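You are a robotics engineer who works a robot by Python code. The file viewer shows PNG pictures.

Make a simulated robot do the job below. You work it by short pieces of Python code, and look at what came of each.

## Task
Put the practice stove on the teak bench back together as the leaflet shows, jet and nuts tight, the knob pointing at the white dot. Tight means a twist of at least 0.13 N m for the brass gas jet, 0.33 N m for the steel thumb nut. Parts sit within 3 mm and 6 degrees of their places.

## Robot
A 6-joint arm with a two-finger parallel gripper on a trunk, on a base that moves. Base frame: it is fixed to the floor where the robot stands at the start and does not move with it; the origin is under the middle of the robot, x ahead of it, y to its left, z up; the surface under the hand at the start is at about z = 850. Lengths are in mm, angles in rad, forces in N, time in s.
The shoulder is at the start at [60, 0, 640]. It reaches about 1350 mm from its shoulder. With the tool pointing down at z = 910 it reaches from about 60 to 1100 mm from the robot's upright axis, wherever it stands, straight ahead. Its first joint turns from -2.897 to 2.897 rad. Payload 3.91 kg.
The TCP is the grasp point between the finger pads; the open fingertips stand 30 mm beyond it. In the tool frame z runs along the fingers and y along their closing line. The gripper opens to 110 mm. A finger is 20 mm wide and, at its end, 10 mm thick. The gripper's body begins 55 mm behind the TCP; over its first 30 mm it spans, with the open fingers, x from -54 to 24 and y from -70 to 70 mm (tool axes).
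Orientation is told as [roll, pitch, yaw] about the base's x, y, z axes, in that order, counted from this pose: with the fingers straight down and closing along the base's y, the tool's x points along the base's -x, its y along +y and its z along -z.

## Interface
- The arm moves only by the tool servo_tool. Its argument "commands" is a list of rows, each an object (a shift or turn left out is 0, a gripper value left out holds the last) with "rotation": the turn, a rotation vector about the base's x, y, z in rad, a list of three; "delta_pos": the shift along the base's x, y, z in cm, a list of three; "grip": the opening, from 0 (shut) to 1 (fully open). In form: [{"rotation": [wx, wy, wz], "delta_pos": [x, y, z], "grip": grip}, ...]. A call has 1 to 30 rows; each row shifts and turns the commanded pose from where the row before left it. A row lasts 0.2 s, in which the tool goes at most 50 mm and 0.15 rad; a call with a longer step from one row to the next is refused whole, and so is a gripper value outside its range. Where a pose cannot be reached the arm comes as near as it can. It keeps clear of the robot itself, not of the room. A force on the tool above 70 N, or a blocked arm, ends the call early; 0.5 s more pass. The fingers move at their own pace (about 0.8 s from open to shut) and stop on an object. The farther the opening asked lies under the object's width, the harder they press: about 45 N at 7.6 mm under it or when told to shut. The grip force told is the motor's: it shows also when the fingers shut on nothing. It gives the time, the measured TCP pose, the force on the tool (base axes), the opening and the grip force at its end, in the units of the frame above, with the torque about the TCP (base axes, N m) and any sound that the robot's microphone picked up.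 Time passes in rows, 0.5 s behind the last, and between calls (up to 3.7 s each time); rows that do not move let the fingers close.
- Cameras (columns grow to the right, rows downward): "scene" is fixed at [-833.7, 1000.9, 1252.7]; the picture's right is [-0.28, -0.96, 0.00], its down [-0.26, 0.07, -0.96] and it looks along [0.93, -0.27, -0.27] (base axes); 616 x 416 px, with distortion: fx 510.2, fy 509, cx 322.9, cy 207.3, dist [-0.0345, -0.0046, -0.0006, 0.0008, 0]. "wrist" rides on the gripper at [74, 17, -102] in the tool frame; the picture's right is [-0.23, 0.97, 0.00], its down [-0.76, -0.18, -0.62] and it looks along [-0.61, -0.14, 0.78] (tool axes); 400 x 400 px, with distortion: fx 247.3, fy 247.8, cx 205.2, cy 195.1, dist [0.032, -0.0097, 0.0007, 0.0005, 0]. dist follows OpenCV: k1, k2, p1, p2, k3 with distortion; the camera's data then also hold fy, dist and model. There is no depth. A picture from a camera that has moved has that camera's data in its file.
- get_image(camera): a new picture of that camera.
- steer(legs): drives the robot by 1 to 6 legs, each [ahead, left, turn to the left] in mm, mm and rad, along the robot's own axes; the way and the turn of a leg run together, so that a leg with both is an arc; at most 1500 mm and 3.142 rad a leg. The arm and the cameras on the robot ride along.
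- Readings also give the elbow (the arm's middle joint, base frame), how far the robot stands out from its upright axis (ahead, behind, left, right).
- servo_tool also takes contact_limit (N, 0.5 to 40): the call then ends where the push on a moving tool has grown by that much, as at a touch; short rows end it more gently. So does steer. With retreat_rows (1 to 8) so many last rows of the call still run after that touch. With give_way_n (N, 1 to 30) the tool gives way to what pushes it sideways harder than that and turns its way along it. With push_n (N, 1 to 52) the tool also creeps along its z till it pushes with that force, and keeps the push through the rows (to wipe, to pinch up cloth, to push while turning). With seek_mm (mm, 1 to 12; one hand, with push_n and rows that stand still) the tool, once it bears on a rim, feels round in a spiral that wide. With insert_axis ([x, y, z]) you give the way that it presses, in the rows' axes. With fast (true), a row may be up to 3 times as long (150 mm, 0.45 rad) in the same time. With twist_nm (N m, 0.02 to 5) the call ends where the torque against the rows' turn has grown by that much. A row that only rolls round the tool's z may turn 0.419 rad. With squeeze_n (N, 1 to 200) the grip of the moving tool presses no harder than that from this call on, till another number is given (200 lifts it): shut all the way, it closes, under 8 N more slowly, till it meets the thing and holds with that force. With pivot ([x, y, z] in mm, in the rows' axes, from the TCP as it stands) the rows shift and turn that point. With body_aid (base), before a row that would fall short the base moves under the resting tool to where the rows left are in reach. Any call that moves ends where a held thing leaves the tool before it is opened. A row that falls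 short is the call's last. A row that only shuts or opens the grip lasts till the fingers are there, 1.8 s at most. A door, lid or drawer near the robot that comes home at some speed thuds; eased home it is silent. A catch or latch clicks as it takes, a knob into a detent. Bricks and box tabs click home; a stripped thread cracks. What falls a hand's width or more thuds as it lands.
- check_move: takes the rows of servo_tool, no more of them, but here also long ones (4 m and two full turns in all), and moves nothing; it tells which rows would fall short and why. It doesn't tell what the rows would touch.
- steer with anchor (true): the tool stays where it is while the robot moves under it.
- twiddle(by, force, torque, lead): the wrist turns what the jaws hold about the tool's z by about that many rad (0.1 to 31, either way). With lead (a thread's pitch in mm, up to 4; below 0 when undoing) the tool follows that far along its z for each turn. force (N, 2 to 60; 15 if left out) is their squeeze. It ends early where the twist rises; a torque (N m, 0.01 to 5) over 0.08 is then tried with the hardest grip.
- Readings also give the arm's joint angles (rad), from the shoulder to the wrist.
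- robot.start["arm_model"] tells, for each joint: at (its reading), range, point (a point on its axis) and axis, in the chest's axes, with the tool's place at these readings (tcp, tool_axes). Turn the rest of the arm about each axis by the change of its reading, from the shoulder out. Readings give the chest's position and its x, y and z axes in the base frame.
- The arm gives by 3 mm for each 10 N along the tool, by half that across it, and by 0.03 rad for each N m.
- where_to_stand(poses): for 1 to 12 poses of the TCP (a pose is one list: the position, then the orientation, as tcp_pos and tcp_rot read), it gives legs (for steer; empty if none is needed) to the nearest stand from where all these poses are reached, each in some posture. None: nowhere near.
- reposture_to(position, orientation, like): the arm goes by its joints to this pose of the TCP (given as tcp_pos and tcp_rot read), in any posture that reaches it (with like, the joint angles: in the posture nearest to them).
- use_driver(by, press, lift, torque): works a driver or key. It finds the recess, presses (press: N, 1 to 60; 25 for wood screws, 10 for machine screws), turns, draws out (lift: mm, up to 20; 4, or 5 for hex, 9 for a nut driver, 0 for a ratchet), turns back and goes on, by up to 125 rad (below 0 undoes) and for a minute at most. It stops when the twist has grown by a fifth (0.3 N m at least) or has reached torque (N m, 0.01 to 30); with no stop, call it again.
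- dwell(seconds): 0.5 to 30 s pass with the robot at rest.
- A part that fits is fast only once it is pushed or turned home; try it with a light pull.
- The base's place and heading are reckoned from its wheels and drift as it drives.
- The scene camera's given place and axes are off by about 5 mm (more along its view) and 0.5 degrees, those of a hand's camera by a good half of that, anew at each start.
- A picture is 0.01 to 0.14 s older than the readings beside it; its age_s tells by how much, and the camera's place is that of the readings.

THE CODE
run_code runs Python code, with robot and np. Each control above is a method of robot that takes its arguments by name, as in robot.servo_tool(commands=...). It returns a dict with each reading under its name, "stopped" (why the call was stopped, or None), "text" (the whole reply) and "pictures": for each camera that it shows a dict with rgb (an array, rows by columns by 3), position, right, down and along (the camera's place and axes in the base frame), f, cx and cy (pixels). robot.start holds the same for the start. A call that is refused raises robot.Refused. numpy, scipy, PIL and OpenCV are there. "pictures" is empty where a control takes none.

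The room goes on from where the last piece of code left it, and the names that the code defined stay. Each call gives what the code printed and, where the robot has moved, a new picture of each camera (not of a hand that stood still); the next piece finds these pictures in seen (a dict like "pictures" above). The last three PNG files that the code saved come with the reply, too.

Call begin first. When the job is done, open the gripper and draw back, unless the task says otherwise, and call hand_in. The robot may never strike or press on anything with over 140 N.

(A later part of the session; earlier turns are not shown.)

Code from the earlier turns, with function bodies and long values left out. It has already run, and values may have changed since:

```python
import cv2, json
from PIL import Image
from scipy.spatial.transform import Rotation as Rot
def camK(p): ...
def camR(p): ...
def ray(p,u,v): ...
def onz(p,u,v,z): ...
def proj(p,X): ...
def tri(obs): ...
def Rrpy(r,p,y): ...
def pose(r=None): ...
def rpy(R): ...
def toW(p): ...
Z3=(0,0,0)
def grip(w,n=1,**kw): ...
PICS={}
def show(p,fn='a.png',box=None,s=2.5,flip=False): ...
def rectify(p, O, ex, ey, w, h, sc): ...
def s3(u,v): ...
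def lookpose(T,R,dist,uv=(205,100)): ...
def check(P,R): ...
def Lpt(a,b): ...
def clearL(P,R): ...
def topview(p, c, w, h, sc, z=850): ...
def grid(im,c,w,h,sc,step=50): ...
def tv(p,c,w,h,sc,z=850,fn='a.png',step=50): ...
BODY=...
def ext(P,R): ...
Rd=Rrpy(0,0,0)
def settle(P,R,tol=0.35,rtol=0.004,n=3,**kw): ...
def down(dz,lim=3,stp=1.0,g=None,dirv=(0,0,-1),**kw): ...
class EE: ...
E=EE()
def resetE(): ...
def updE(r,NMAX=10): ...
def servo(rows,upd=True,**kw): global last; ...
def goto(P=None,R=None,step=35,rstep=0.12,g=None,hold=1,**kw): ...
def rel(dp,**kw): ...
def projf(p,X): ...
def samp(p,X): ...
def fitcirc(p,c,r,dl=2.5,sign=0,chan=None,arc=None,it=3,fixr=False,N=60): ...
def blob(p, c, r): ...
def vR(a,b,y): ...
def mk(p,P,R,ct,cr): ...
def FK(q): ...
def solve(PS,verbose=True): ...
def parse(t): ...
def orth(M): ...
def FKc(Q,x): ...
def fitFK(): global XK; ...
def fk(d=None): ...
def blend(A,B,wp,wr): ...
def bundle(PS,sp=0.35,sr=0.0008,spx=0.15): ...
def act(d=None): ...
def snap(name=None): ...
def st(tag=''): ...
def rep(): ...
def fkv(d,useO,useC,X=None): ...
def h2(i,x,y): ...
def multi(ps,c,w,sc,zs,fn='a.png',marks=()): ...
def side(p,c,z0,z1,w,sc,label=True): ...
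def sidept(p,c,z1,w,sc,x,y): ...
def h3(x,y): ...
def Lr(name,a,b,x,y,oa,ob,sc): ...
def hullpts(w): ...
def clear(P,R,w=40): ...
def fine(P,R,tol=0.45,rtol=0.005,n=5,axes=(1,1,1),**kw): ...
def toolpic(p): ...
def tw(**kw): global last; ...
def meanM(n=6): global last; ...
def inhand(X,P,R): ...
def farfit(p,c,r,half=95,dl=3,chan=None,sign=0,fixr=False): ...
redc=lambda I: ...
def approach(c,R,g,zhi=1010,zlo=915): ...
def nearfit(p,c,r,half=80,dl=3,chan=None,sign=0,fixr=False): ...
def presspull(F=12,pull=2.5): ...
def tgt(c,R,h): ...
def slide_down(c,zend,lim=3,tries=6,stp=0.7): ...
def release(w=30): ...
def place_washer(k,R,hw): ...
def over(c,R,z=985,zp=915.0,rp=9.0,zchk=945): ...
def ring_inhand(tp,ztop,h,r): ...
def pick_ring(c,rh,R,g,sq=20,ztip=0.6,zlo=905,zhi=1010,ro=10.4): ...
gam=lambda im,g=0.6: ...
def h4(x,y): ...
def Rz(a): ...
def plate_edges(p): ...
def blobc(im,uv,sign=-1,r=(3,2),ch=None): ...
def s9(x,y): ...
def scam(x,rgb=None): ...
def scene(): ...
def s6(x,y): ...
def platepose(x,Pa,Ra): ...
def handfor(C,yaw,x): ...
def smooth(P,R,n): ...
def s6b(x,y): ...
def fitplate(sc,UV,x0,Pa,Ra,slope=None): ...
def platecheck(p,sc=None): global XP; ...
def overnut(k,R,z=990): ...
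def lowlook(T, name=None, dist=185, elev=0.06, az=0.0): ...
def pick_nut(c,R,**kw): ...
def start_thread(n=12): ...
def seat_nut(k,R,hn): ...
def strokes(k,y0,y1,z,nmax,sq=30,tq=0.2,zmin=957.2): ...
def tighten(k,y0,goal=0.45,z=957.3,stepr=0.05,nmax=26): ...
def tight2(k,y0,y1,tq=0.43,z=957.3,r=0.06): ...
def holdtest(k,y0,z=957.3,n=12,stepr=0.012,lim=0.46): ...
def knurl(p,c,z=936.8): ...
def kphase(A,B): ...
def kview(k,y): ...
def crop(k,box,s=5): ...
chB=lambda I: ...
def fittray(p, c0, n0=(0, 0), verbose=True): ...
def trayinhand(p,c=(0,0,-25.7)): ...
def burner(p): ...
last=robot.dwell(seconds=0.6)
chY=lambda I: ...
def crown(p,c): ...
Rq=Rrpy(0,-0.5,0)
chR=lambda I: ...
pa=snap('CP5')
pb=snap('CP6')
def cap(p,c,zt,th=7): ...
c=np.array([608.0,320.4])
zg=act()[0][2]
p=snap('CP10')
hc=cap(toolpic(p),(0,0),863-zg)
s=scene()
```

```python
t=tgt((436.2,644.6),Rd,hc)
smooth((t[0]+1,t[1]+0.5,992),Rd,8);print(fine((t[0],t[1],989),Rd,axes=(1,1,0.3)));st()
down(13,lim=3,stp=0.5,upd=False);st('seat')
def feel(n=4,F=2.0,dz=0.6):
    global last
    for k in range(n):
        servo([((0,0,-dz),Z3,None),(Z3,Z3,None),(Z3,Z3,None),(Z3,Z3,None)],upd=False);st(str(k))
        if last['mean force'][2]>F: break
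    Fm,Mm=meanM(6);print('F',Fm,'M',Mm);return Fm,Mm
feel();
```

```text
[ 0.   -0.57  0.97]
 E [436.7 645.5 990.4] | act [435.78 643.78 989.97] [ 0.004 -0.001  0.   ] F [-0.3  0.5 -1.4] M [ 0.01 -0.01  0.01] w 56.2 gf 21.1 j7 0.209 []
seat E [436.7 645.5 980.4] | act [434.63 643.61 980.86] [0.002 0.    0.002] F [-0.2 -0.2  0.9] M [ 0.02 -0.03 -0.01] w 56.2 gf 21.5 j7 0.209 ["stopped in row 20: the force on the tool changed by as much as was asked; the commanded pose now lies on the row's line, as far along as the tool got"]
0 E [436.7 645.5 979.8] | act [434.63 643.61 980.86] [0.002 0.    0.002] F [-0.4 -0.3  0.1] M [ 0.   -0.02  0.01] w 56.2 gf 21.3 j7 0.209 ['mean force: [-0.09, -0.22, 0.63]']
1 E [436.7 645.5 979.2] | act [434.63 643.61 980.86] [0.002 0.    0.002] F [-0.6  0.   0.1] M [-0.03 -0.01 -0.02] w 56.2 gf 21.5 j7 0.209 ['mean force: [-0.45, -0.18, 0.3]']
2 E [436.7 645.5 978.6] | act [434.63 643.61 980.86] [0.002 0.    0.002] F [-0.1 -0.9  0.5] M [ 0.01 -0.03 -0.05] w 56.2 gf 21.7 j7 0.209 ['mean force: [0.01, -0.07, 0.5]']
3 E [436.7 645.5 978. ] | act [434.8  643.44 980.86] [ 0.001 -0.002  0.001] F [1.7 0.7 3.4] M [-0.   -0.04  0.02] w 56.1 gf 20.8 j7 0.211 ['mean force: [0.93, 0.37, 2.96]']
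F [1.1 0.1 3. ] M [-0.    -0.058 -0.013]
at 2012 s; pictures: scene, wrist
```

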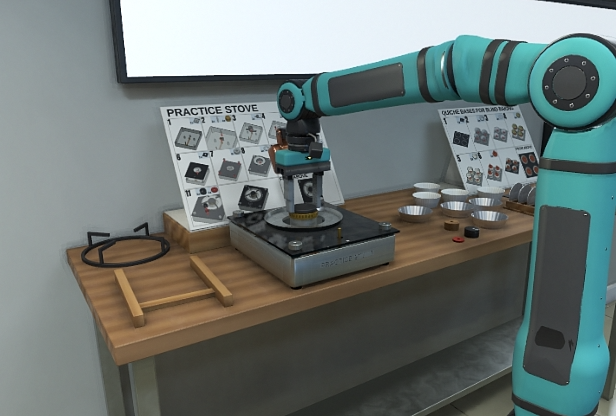

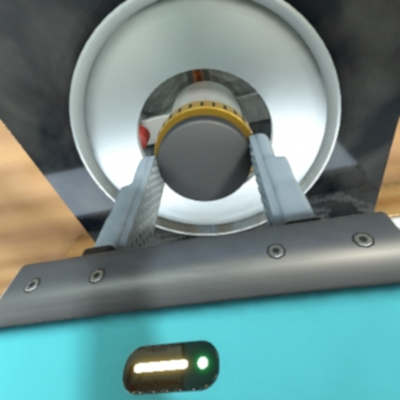

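```python
servo([((0,0,1.5),Z3,None),(Z3,Z3,None)],upd=False)
grip(72);E.load=0;st('open')
goto(E.P+[0,0,30],None,step=8,hold=2);p=snap('CP11');cap(p,(435.5,644.5),957,8);fittray(p,(435.5,644.5,927.2))
R=Rrpy(0,-0.75,0);P=np.array([385,645,985.]);print(clear(P,R,100),ext(P,R),check(P,R))
goto((385,645,1020),Rd,g=100);goto((385,645,1020),R);goto(P,R,hold=3);st();p2=snap('CP12')
Image.fromarray(np.hstack([gam(cv2.resize(q['rgb'][40:260,100:320][::-1,::-1],None,fx=4,fy=4,interpolation=cv2.INTER_CUBIC)) for q in(p,p2)])).save('a.png')
s=scene();show(s,'c.png',(255,160,355,235),12)
```

```text
open E [436.7 645.5 979.5] | act [435.08 642.74 980.78] [ 0.001 -0.001  0.001] F [-0.5 -0.8  0.9] M [0.01 0.01 0.02] w 72.3 gf 0.1 j7 0.209 ['mean force: [0.05, 0.01, 0.1]']
cap far [435.72 643.38 957.  ] 0.69 near [436.36 643.46 949.  ] 0.96
tray [436.   643.97 927.3 ] tilt [-0.002  0.001] n 208 inl 180
{'leaf': 170.2, 'wall': 339.0, 'bodyz': 995.4} (array([233., 575., 995.]), array([ 419.,  715., 1151.])) every row is in reach
 E [384.9 645.  985.4] | act [383.9  644.77 986.13] [ 0.002 -0.749 -0.002] F [-0.5  0.8  0.6] M [0.01 0.01 0.  ] w 100.4 gf 0.0 j7 0.529 ['mean force: [0.34, 0.06, -0.36]']
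at 2019 s; pictures: scene, wrist, a.png, c.png
```

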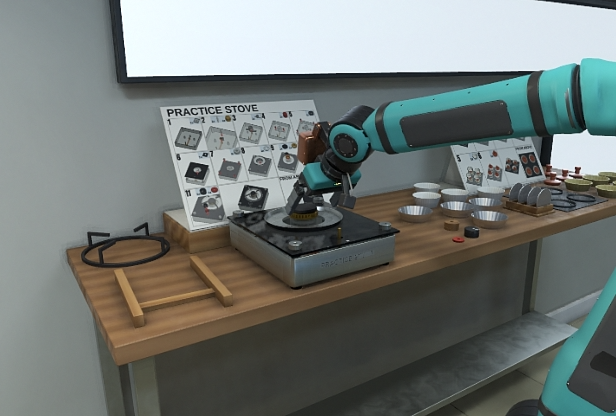

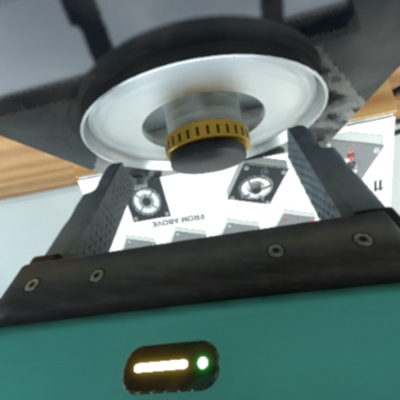

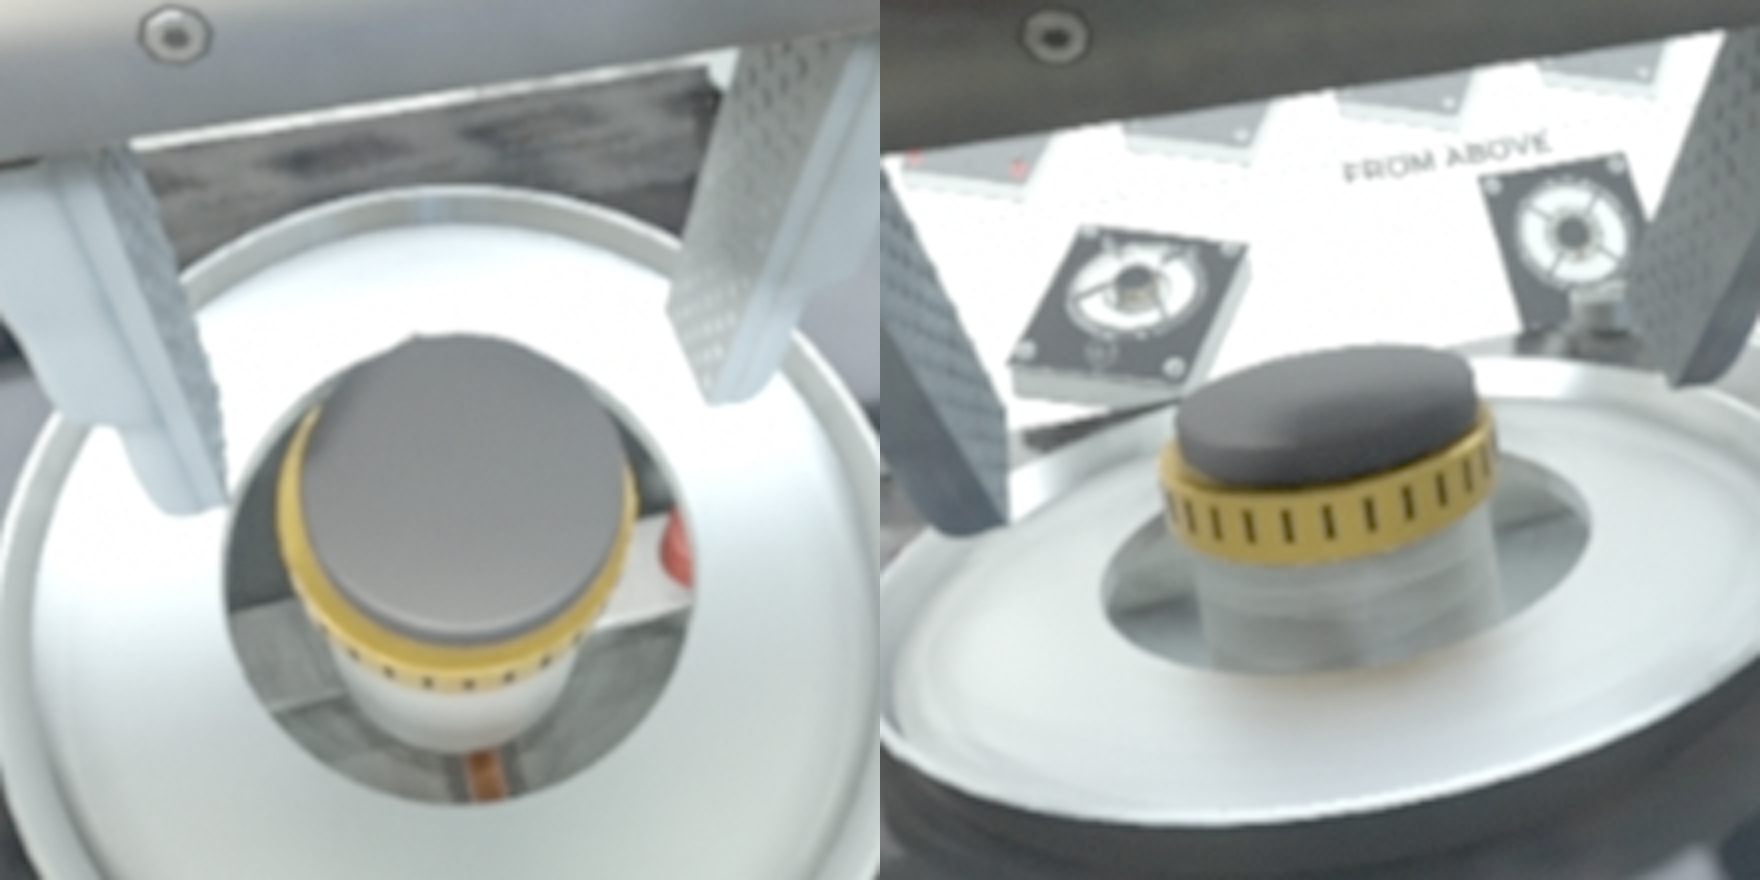

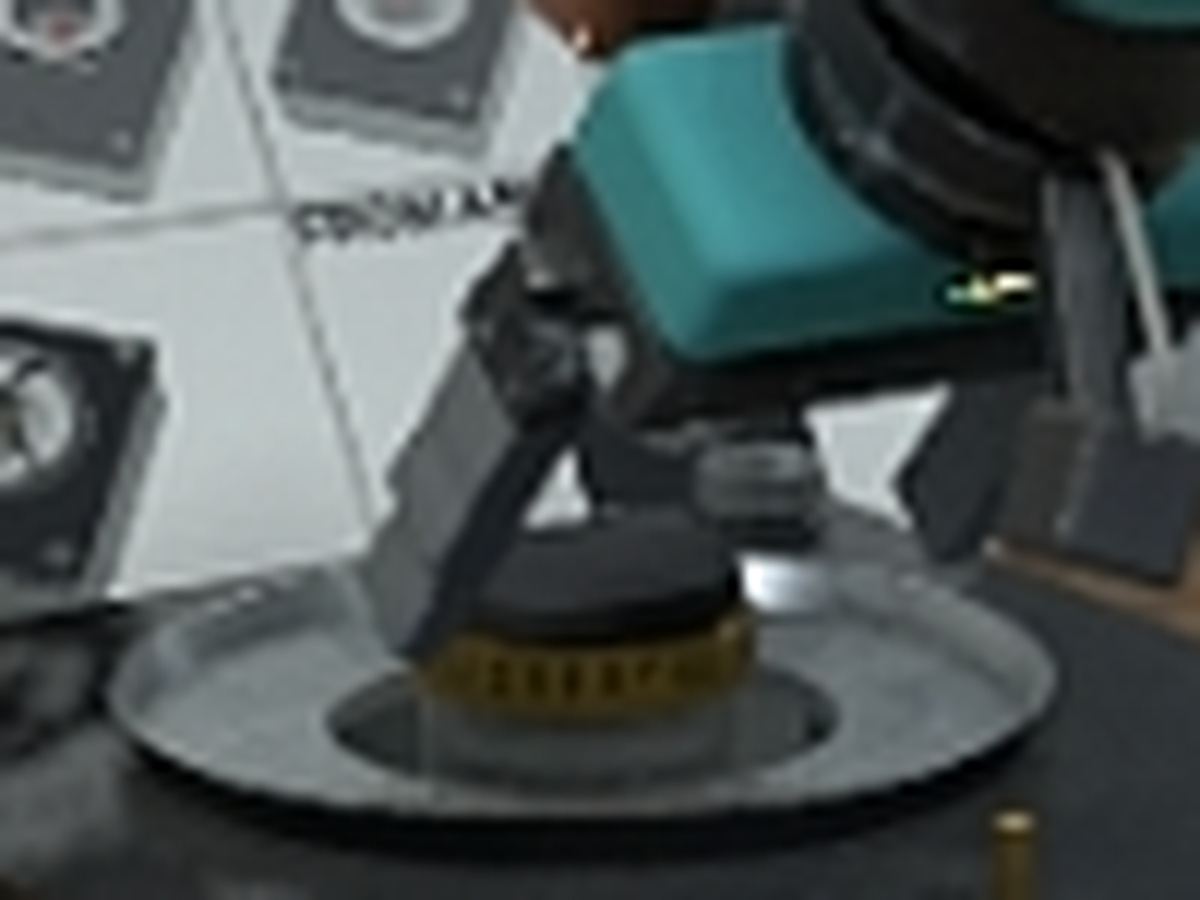

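```python
print(p2['position'])
im=cv2.resize(gam(p2['rgb']),None,fx=12,fy=12,interpolation=cv2.INTER_CUBIC)
a=np.linspace(0,2*np.pi,90)
for (cx,cy,r,z,col) in[(436,644.6,32,947.5,(255,0,0)),(436,644.6,32,937.7,(255,0,0)),(436,643.5,28.5,948.5,(0,255,0)),(436,643.5,28.5,956.5,(0,255,255))]:
    uv=projf(p2,np.stack([cx+r*np.cos(a),cy+r*np.sin(a),0*a+z],-1))
    for u,v in uv: cv2.circle(im,(int((u+0.5)*12),int((v+0.5)*12)),2,col,-1)
Image.fromarray(im[100*12:185*12,150*12:265*12][::-1,::-1].copy()).save('a.png')
# the cap on the bench, seen from a low angle earlier
q=PICS['CP4'];im=cv2.resize(gam(q['rgb']),None,fx=12,fy=12,interpolation=cv2.INTER_CUBIC)
for (cx,cy,r,z,col) in[(696,187,28.5,854,(255,0,0)),(696,187,28.5,856,(0,255,0)),(696,187,28.5,863,(0,255,255))]:
    uv=projf(q,np.stack([cx+r*np.cos(a),cy+r*np.sin(a),0*a+z],-1))
    for u,v in uv: cv2.circle(im,(int((u+0.5)*12),int((v+0.5)*12)),2,col,-1)
Image.fromarray(im[110*12:195*12,145*12:265*12][::-1,::-1].copy()).save('b.png')
```

```text
[ 256.683  664.457 1010.319]
at 2019 s; pictures: a.png, b.png
```

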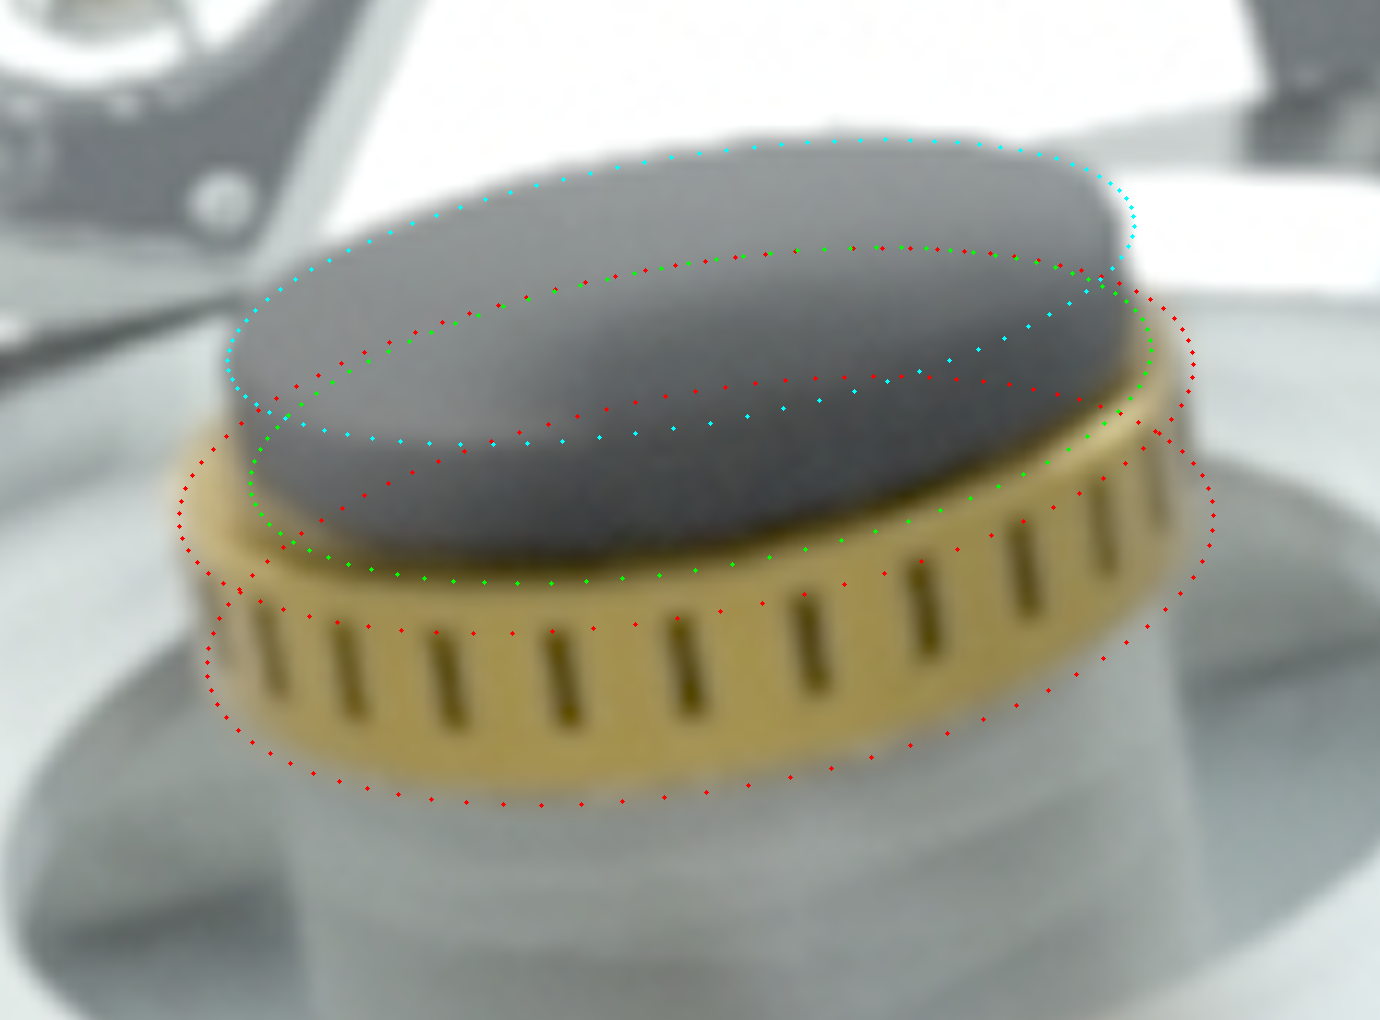

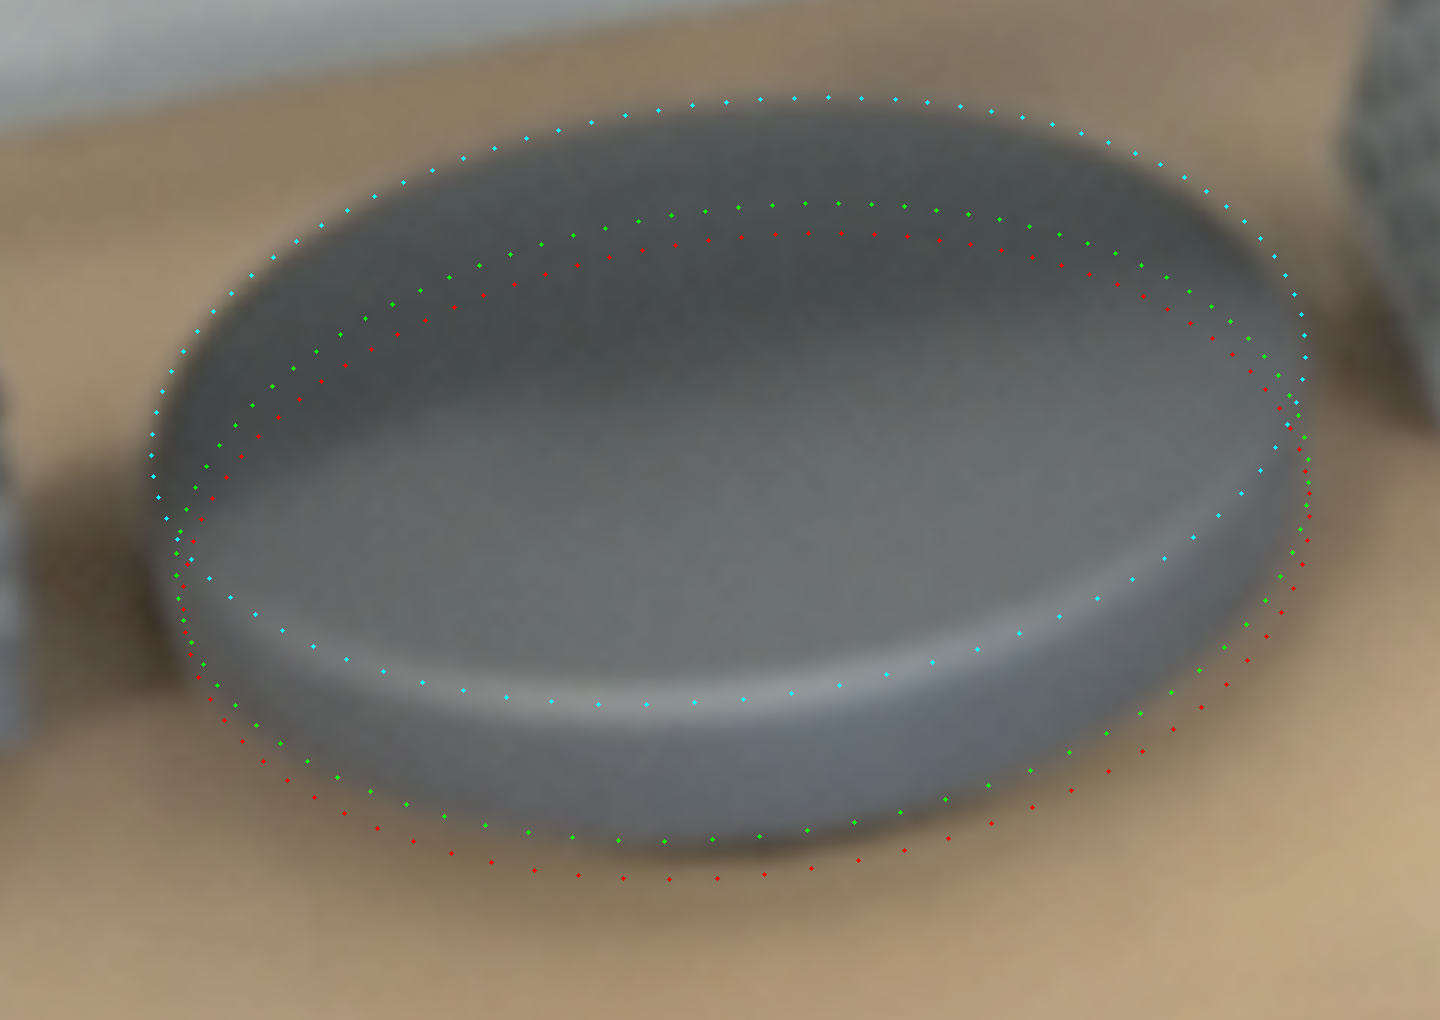

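```python
goto((385,645,1030),None);goto((385,700,1030),Rd,g=110);goto((420,972,1030),Rd)
P=(590,972,1010);print(check(P,Rd),clear(P,Rd,110))
goto(P,Rd,hold=3);st();p=snap('S1')
P=(625,972,975);print(check(P,Rd),clear(P,Rd,110))
goto(P,Rd,hold=3);st();p2=snap('S2')
Image.fromarray(np.hstack([gam(cv2.resize(q['rgb'][::-1,::-1],None,fx=2.3,fy=2.3,interpolation=cv2.INTER_CUBIC)) for q in(p,p2)])).save('a.png')
tv(p2,(670,972),240,240,4,z=856,fn='b.png',step=20)
s=scene();show(s,'c.png',(65,215,185,285),12)
```

```text
every row is in reach {'leaf': 999.0, 'wall': 61.0, 'bodyz': 1046.0}
 E [ 589.9  971.8 1009.9] | act [ 587.31  967.2  1009.75] [ 0.    -0.001  0.001] F [ 0.1  0.2 -0.3] M [ 0.01 -0.    0.  ] w 109.8 gf 0.0 j7 0.567 ['mean force: [0.76, 0.38, 0.56]']
every row is in reach {'leaf': 999.0, 'wall': 26.0, 'bodyz': 1011.0}
 E [624.9 971.8 975. ] | act [622.32 968.05 976.78] [ 0.001 -0.002  0.003] F [ 0.9 -0.6  0.7] M [ 0.   -0.02  0.  ] w 109.8 gf 0.1 j7 0.545 ['mean force: [0.21, 0.23, 0.08]']
at 2028 s; pictures: scene, wrist, a.png, b.png, c.png
```

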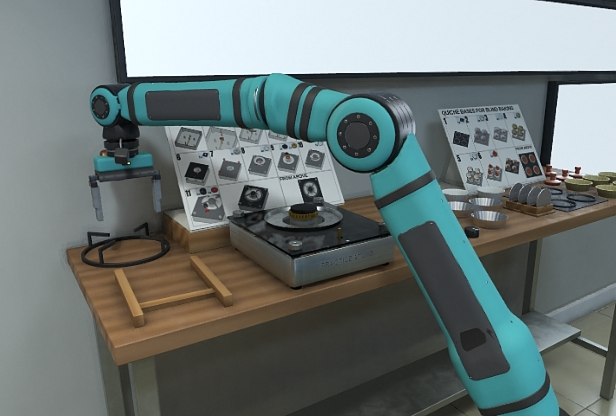

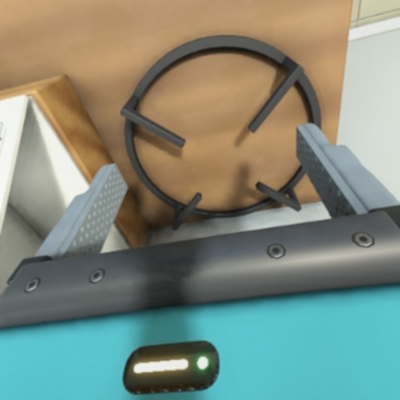

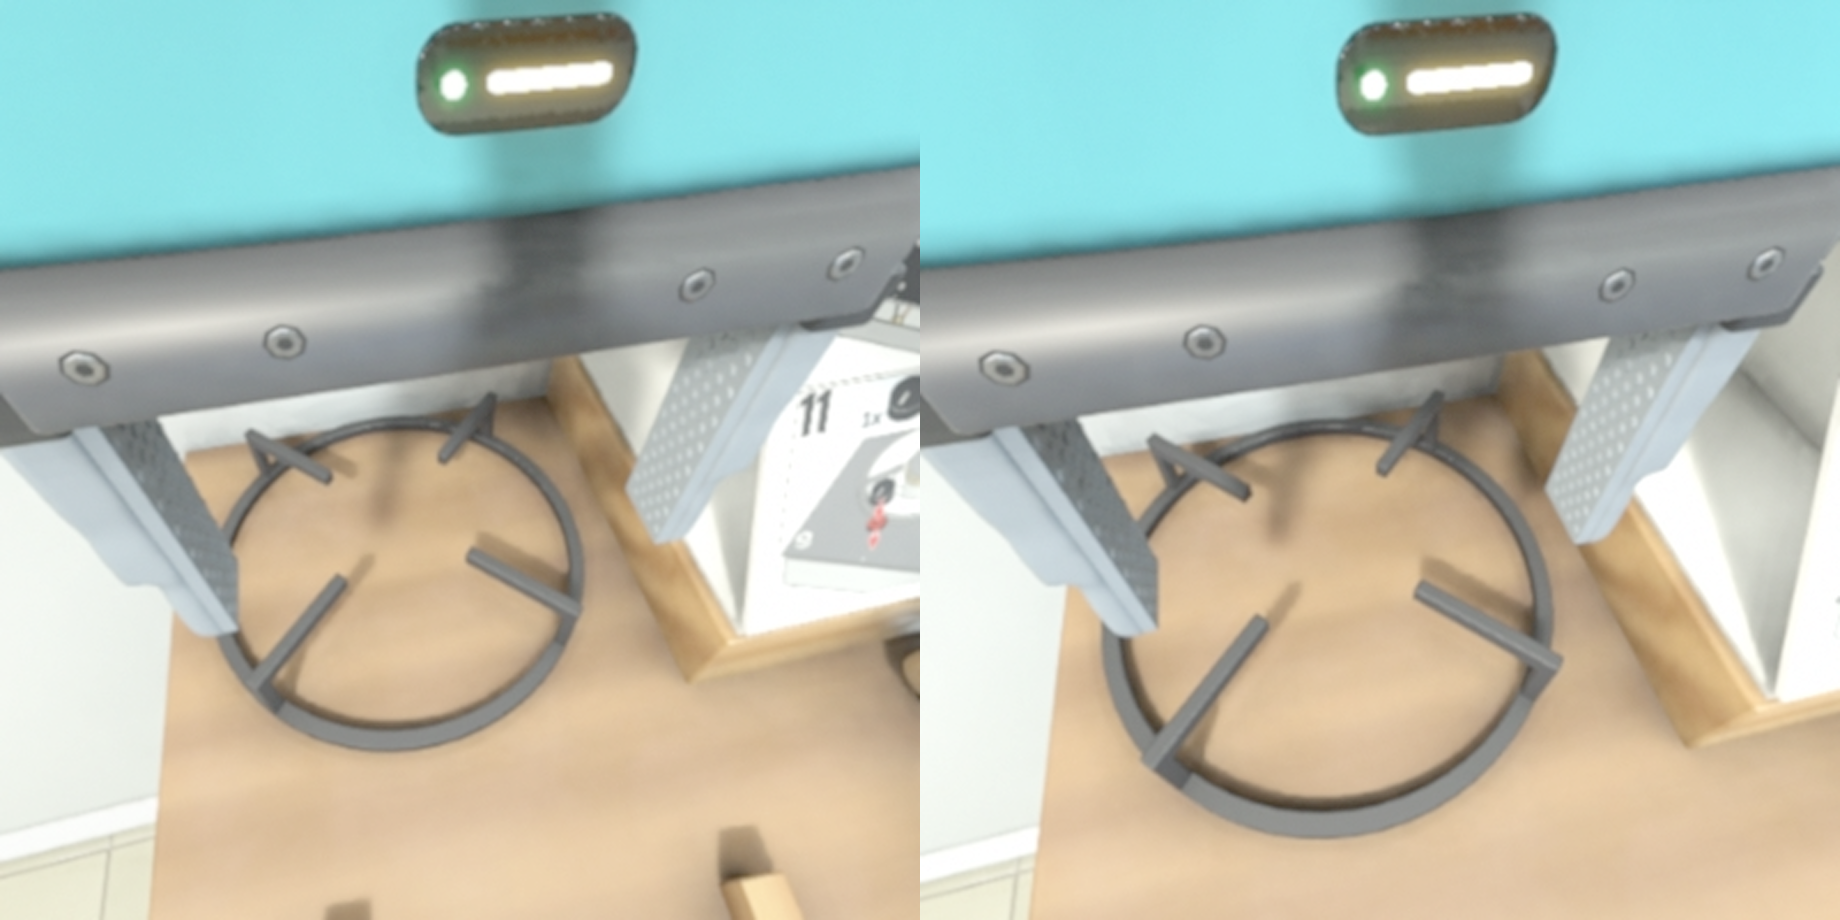

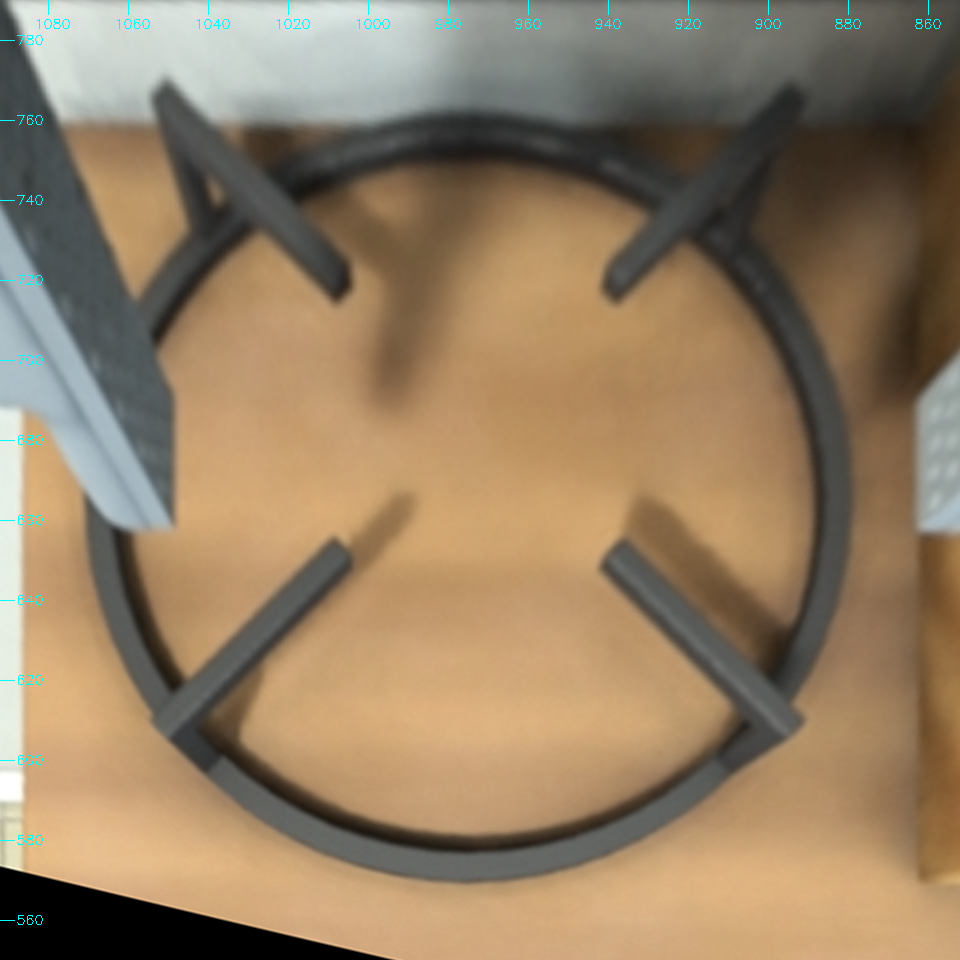

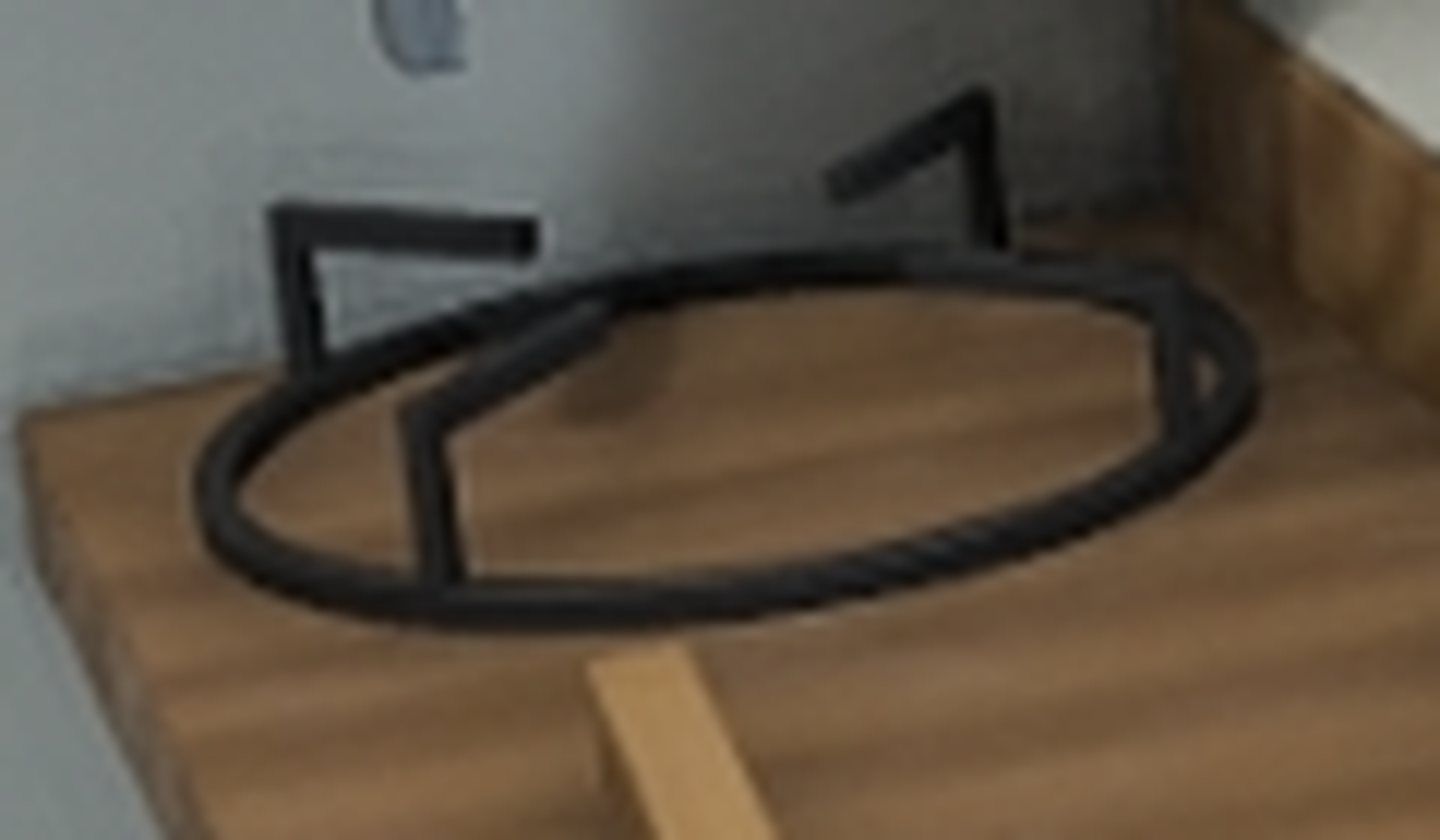

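```python
multi([PICS['S1'],PICS['S2']],(665.5,975),210,3,[858,895],'a.png',(40,88,95.5))
for y in(0.785,-0.785,2.356,-2.356):
  for tl in(0,0.25):
    R=Rrpy(0,0,y)@Rot.from_rotvec([0,-tl,0]).as_matrix();P=np.array([665.5,975,915.])
    print(y,tl,clear(P,R,62),ext(P,R),R[:,2].round(2),check(P,R)[:60])
print(BODY)
```

```text
0.785 0 {'leaf': 999.0, 'wall': -11.5, 'bodyz': 951.0} (array([570., 904., 951.]), array([ 769., 1079., 1055.])) [ 0.  0. -1.] every row is in reach
0.785 0.25 {'leaf': 999.0, 'wall': 6.6, 'bodyz': 962.4} (array([552., 886., 962.]), array([ 751., 1061., 1074.])) [ 0.18  0.17 -0.97] every row is in reach
-0.785 0 {'leaf': 999.0, 'wall': -11.5, 'bodyz': 951.0} (array([595., 871., 951.]), array([ 769., 1070., 1055.])) [ 0.  0. -1.] every row is in reach
-0.785 0.25 {'leaf': 999.0, 'wall': 6.6, 'bodyz': 962.4} (array([577., 889., 962.]), array([ 751., 1088., 1074.])) [ 0.18 -0.17 -0.97] every row is in reach
2.356 0 {'leaf': 999.0, 'wall': 21.8, 'bodyz': 951.0} (array([562., 880., 951.]), array([ 736., 1079., 1055.])) [ 0.  0. -1.] every row is in reach
2.356 0.25 {'leaf': -89.6, 'wall': -5.4, 'bodyz': 962.4} (array([580., 862., 962.]), array([ 754., 1061., 1074.])) [-0.17  0.17 -0.97] every row is in reach
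-2.356 0 {'leaf': 999.0, 'wall': -3.0, 'bodyz': 951.0} (array([562., 871., 951.]), array([ 761., 1046., 1055.])) [ 0.  0. -1.] every row is in reach
-2.356 0.25 {'leaf': 999.0, 'wall': -20.9, 'bodyz': 962.4} (array([580., 889., 962.]), array([ 779., 1064., 1074.])) [-0.17 -0.17 -0.97] every row is in reach
[[-107.  -40.  -90.]
 [-107.   40.  -90.]
 [ -80.  -40.  -36.]
 [ -80.   40.  -36.]
 [ -50.  -40.  -52.]
 [ -50.   40.  -52.]
 [ -93.  -40. -140.]
 [ -93.   40. -140.]
 [ -54.  -70.  -55.]
 [ -54.   70.  -55.]
 [  24.  -70.  -55.]
 [  24.   70.  -55.]
 [ -54.  -70.  -85.]
 [ -54.   70.  -85.]
 [  24.  -70.  -85.]
 [  24.   70.  -85.]
 [ 100.    0. -115.]
 [ 100.   35. -115.]
 [  70.    0.  -95.]
 [  70.   35.  -95.]
 [  90.    0.  -98.]
 [  90.   35.  -98.]]
at 2028 s; pictures: scene, wrist, a.png
```

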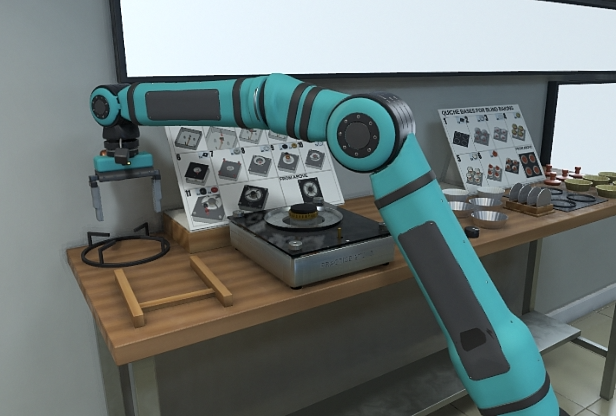

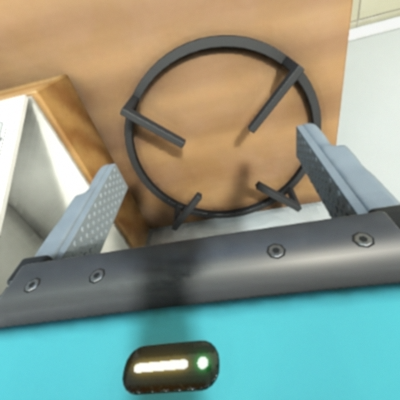

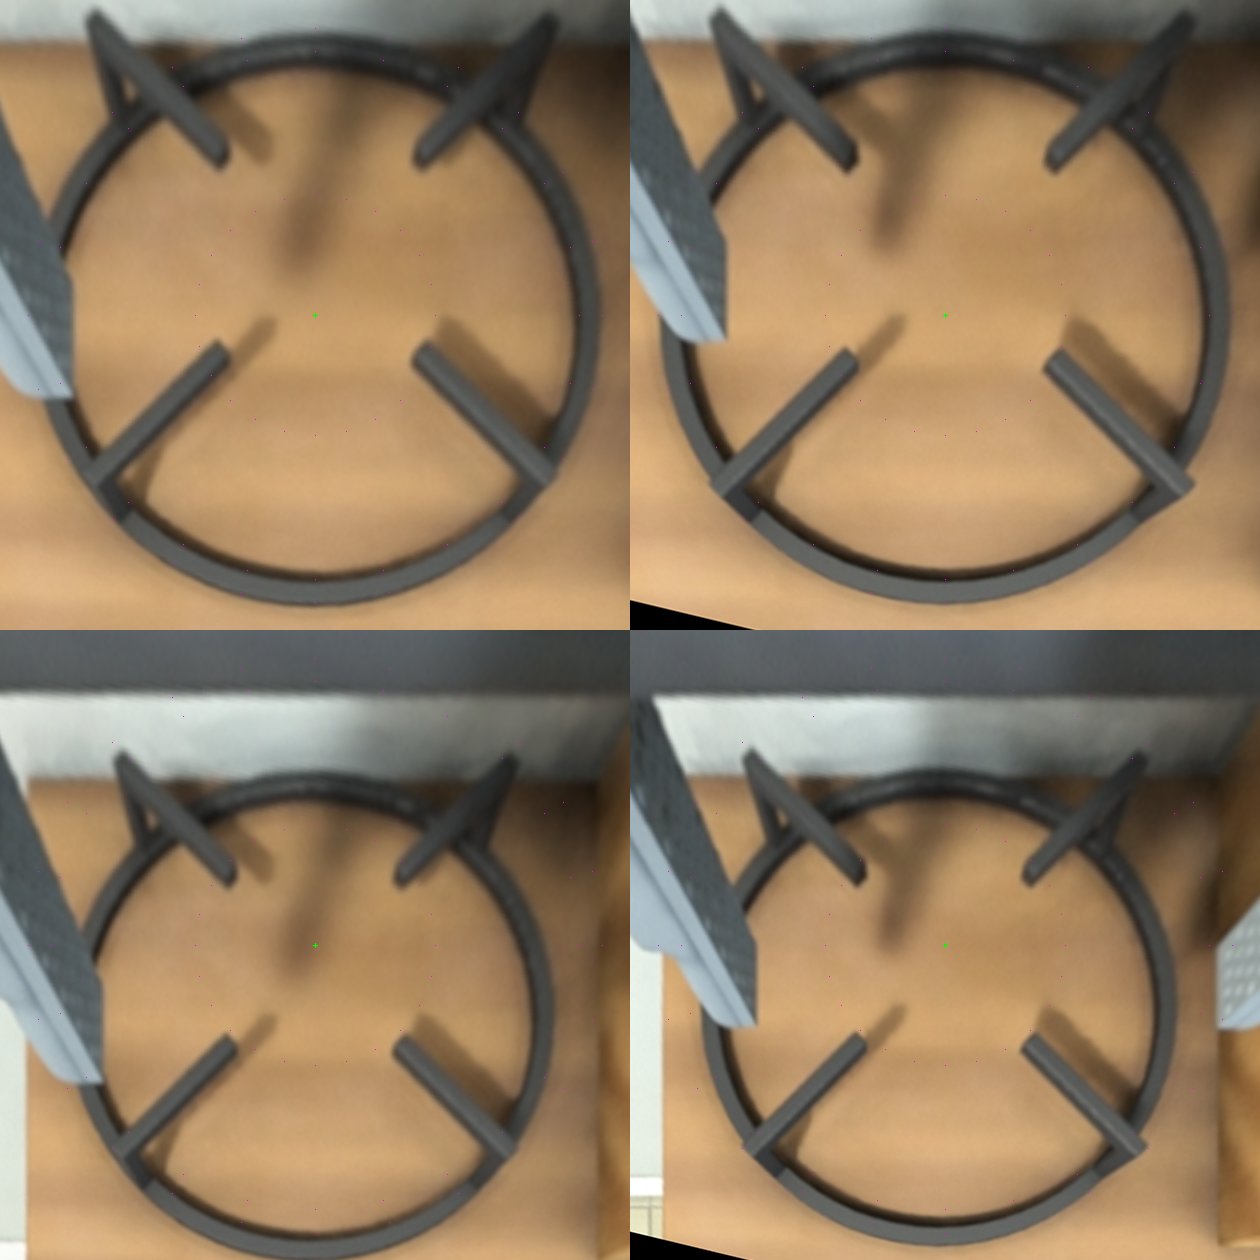

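```python
R2=Rrpy(0,0,2.356)
goto((450,990,1020),Rd,g=60);goto(None,R2);st()
goto((600,985,1000),R2,hold=3);p3=snap('S3');st()
goto((663,979,965),R2,step=15,hold=3,contact_limit=6);p4=snap('S4');st()
Image.fromarray(np.hstack([gam(cv2.resize(q['rgb'][::-1,::-1],None,fx=2.3,fy=2.3,interpolation=cv2.INTER_CUBIC)) for q in(p3,p4)])).save('a.png')
multi([PICS['S2'],p3,p4],(664,975),210,3,[858,891],'b.png',(40,88,95.5))
```

```text
E [ 449.9  989.8 1020.1] | act [ 448.86  987.74 1021.34] [-0.004 -0.004  2.362] F [0.5 0.3 0.3] M [-0.02  0.03  0.01] w 60.0 gf 0.1 j7 -1.667 []
 E [ 599.9  984.9 1000. ] | act [ 597.92  981.67 1001.7 ] [-0.004 -0.002  2.356] F [ 1.   0.2 -1.1] M [ 0.03  0.01 -0.01] w 60.0 gf 0.0 j7 -1.782 ['mean force: [0.35, 0.18, 0.56]']
 E [663.1 979.  965. ] | act [662.11 977.04 966.61] [-0.003 -0.002  2.358] F [ 0.6  0.2 -0.4] M [-0.02 -0.    0.01] w 60.0 gf 0.1 j7 -1.827 ['mean force: [0.42, -0.4, 0.09]']
at 2040 s; pictures: scene, wrist, a.png, b.png
```

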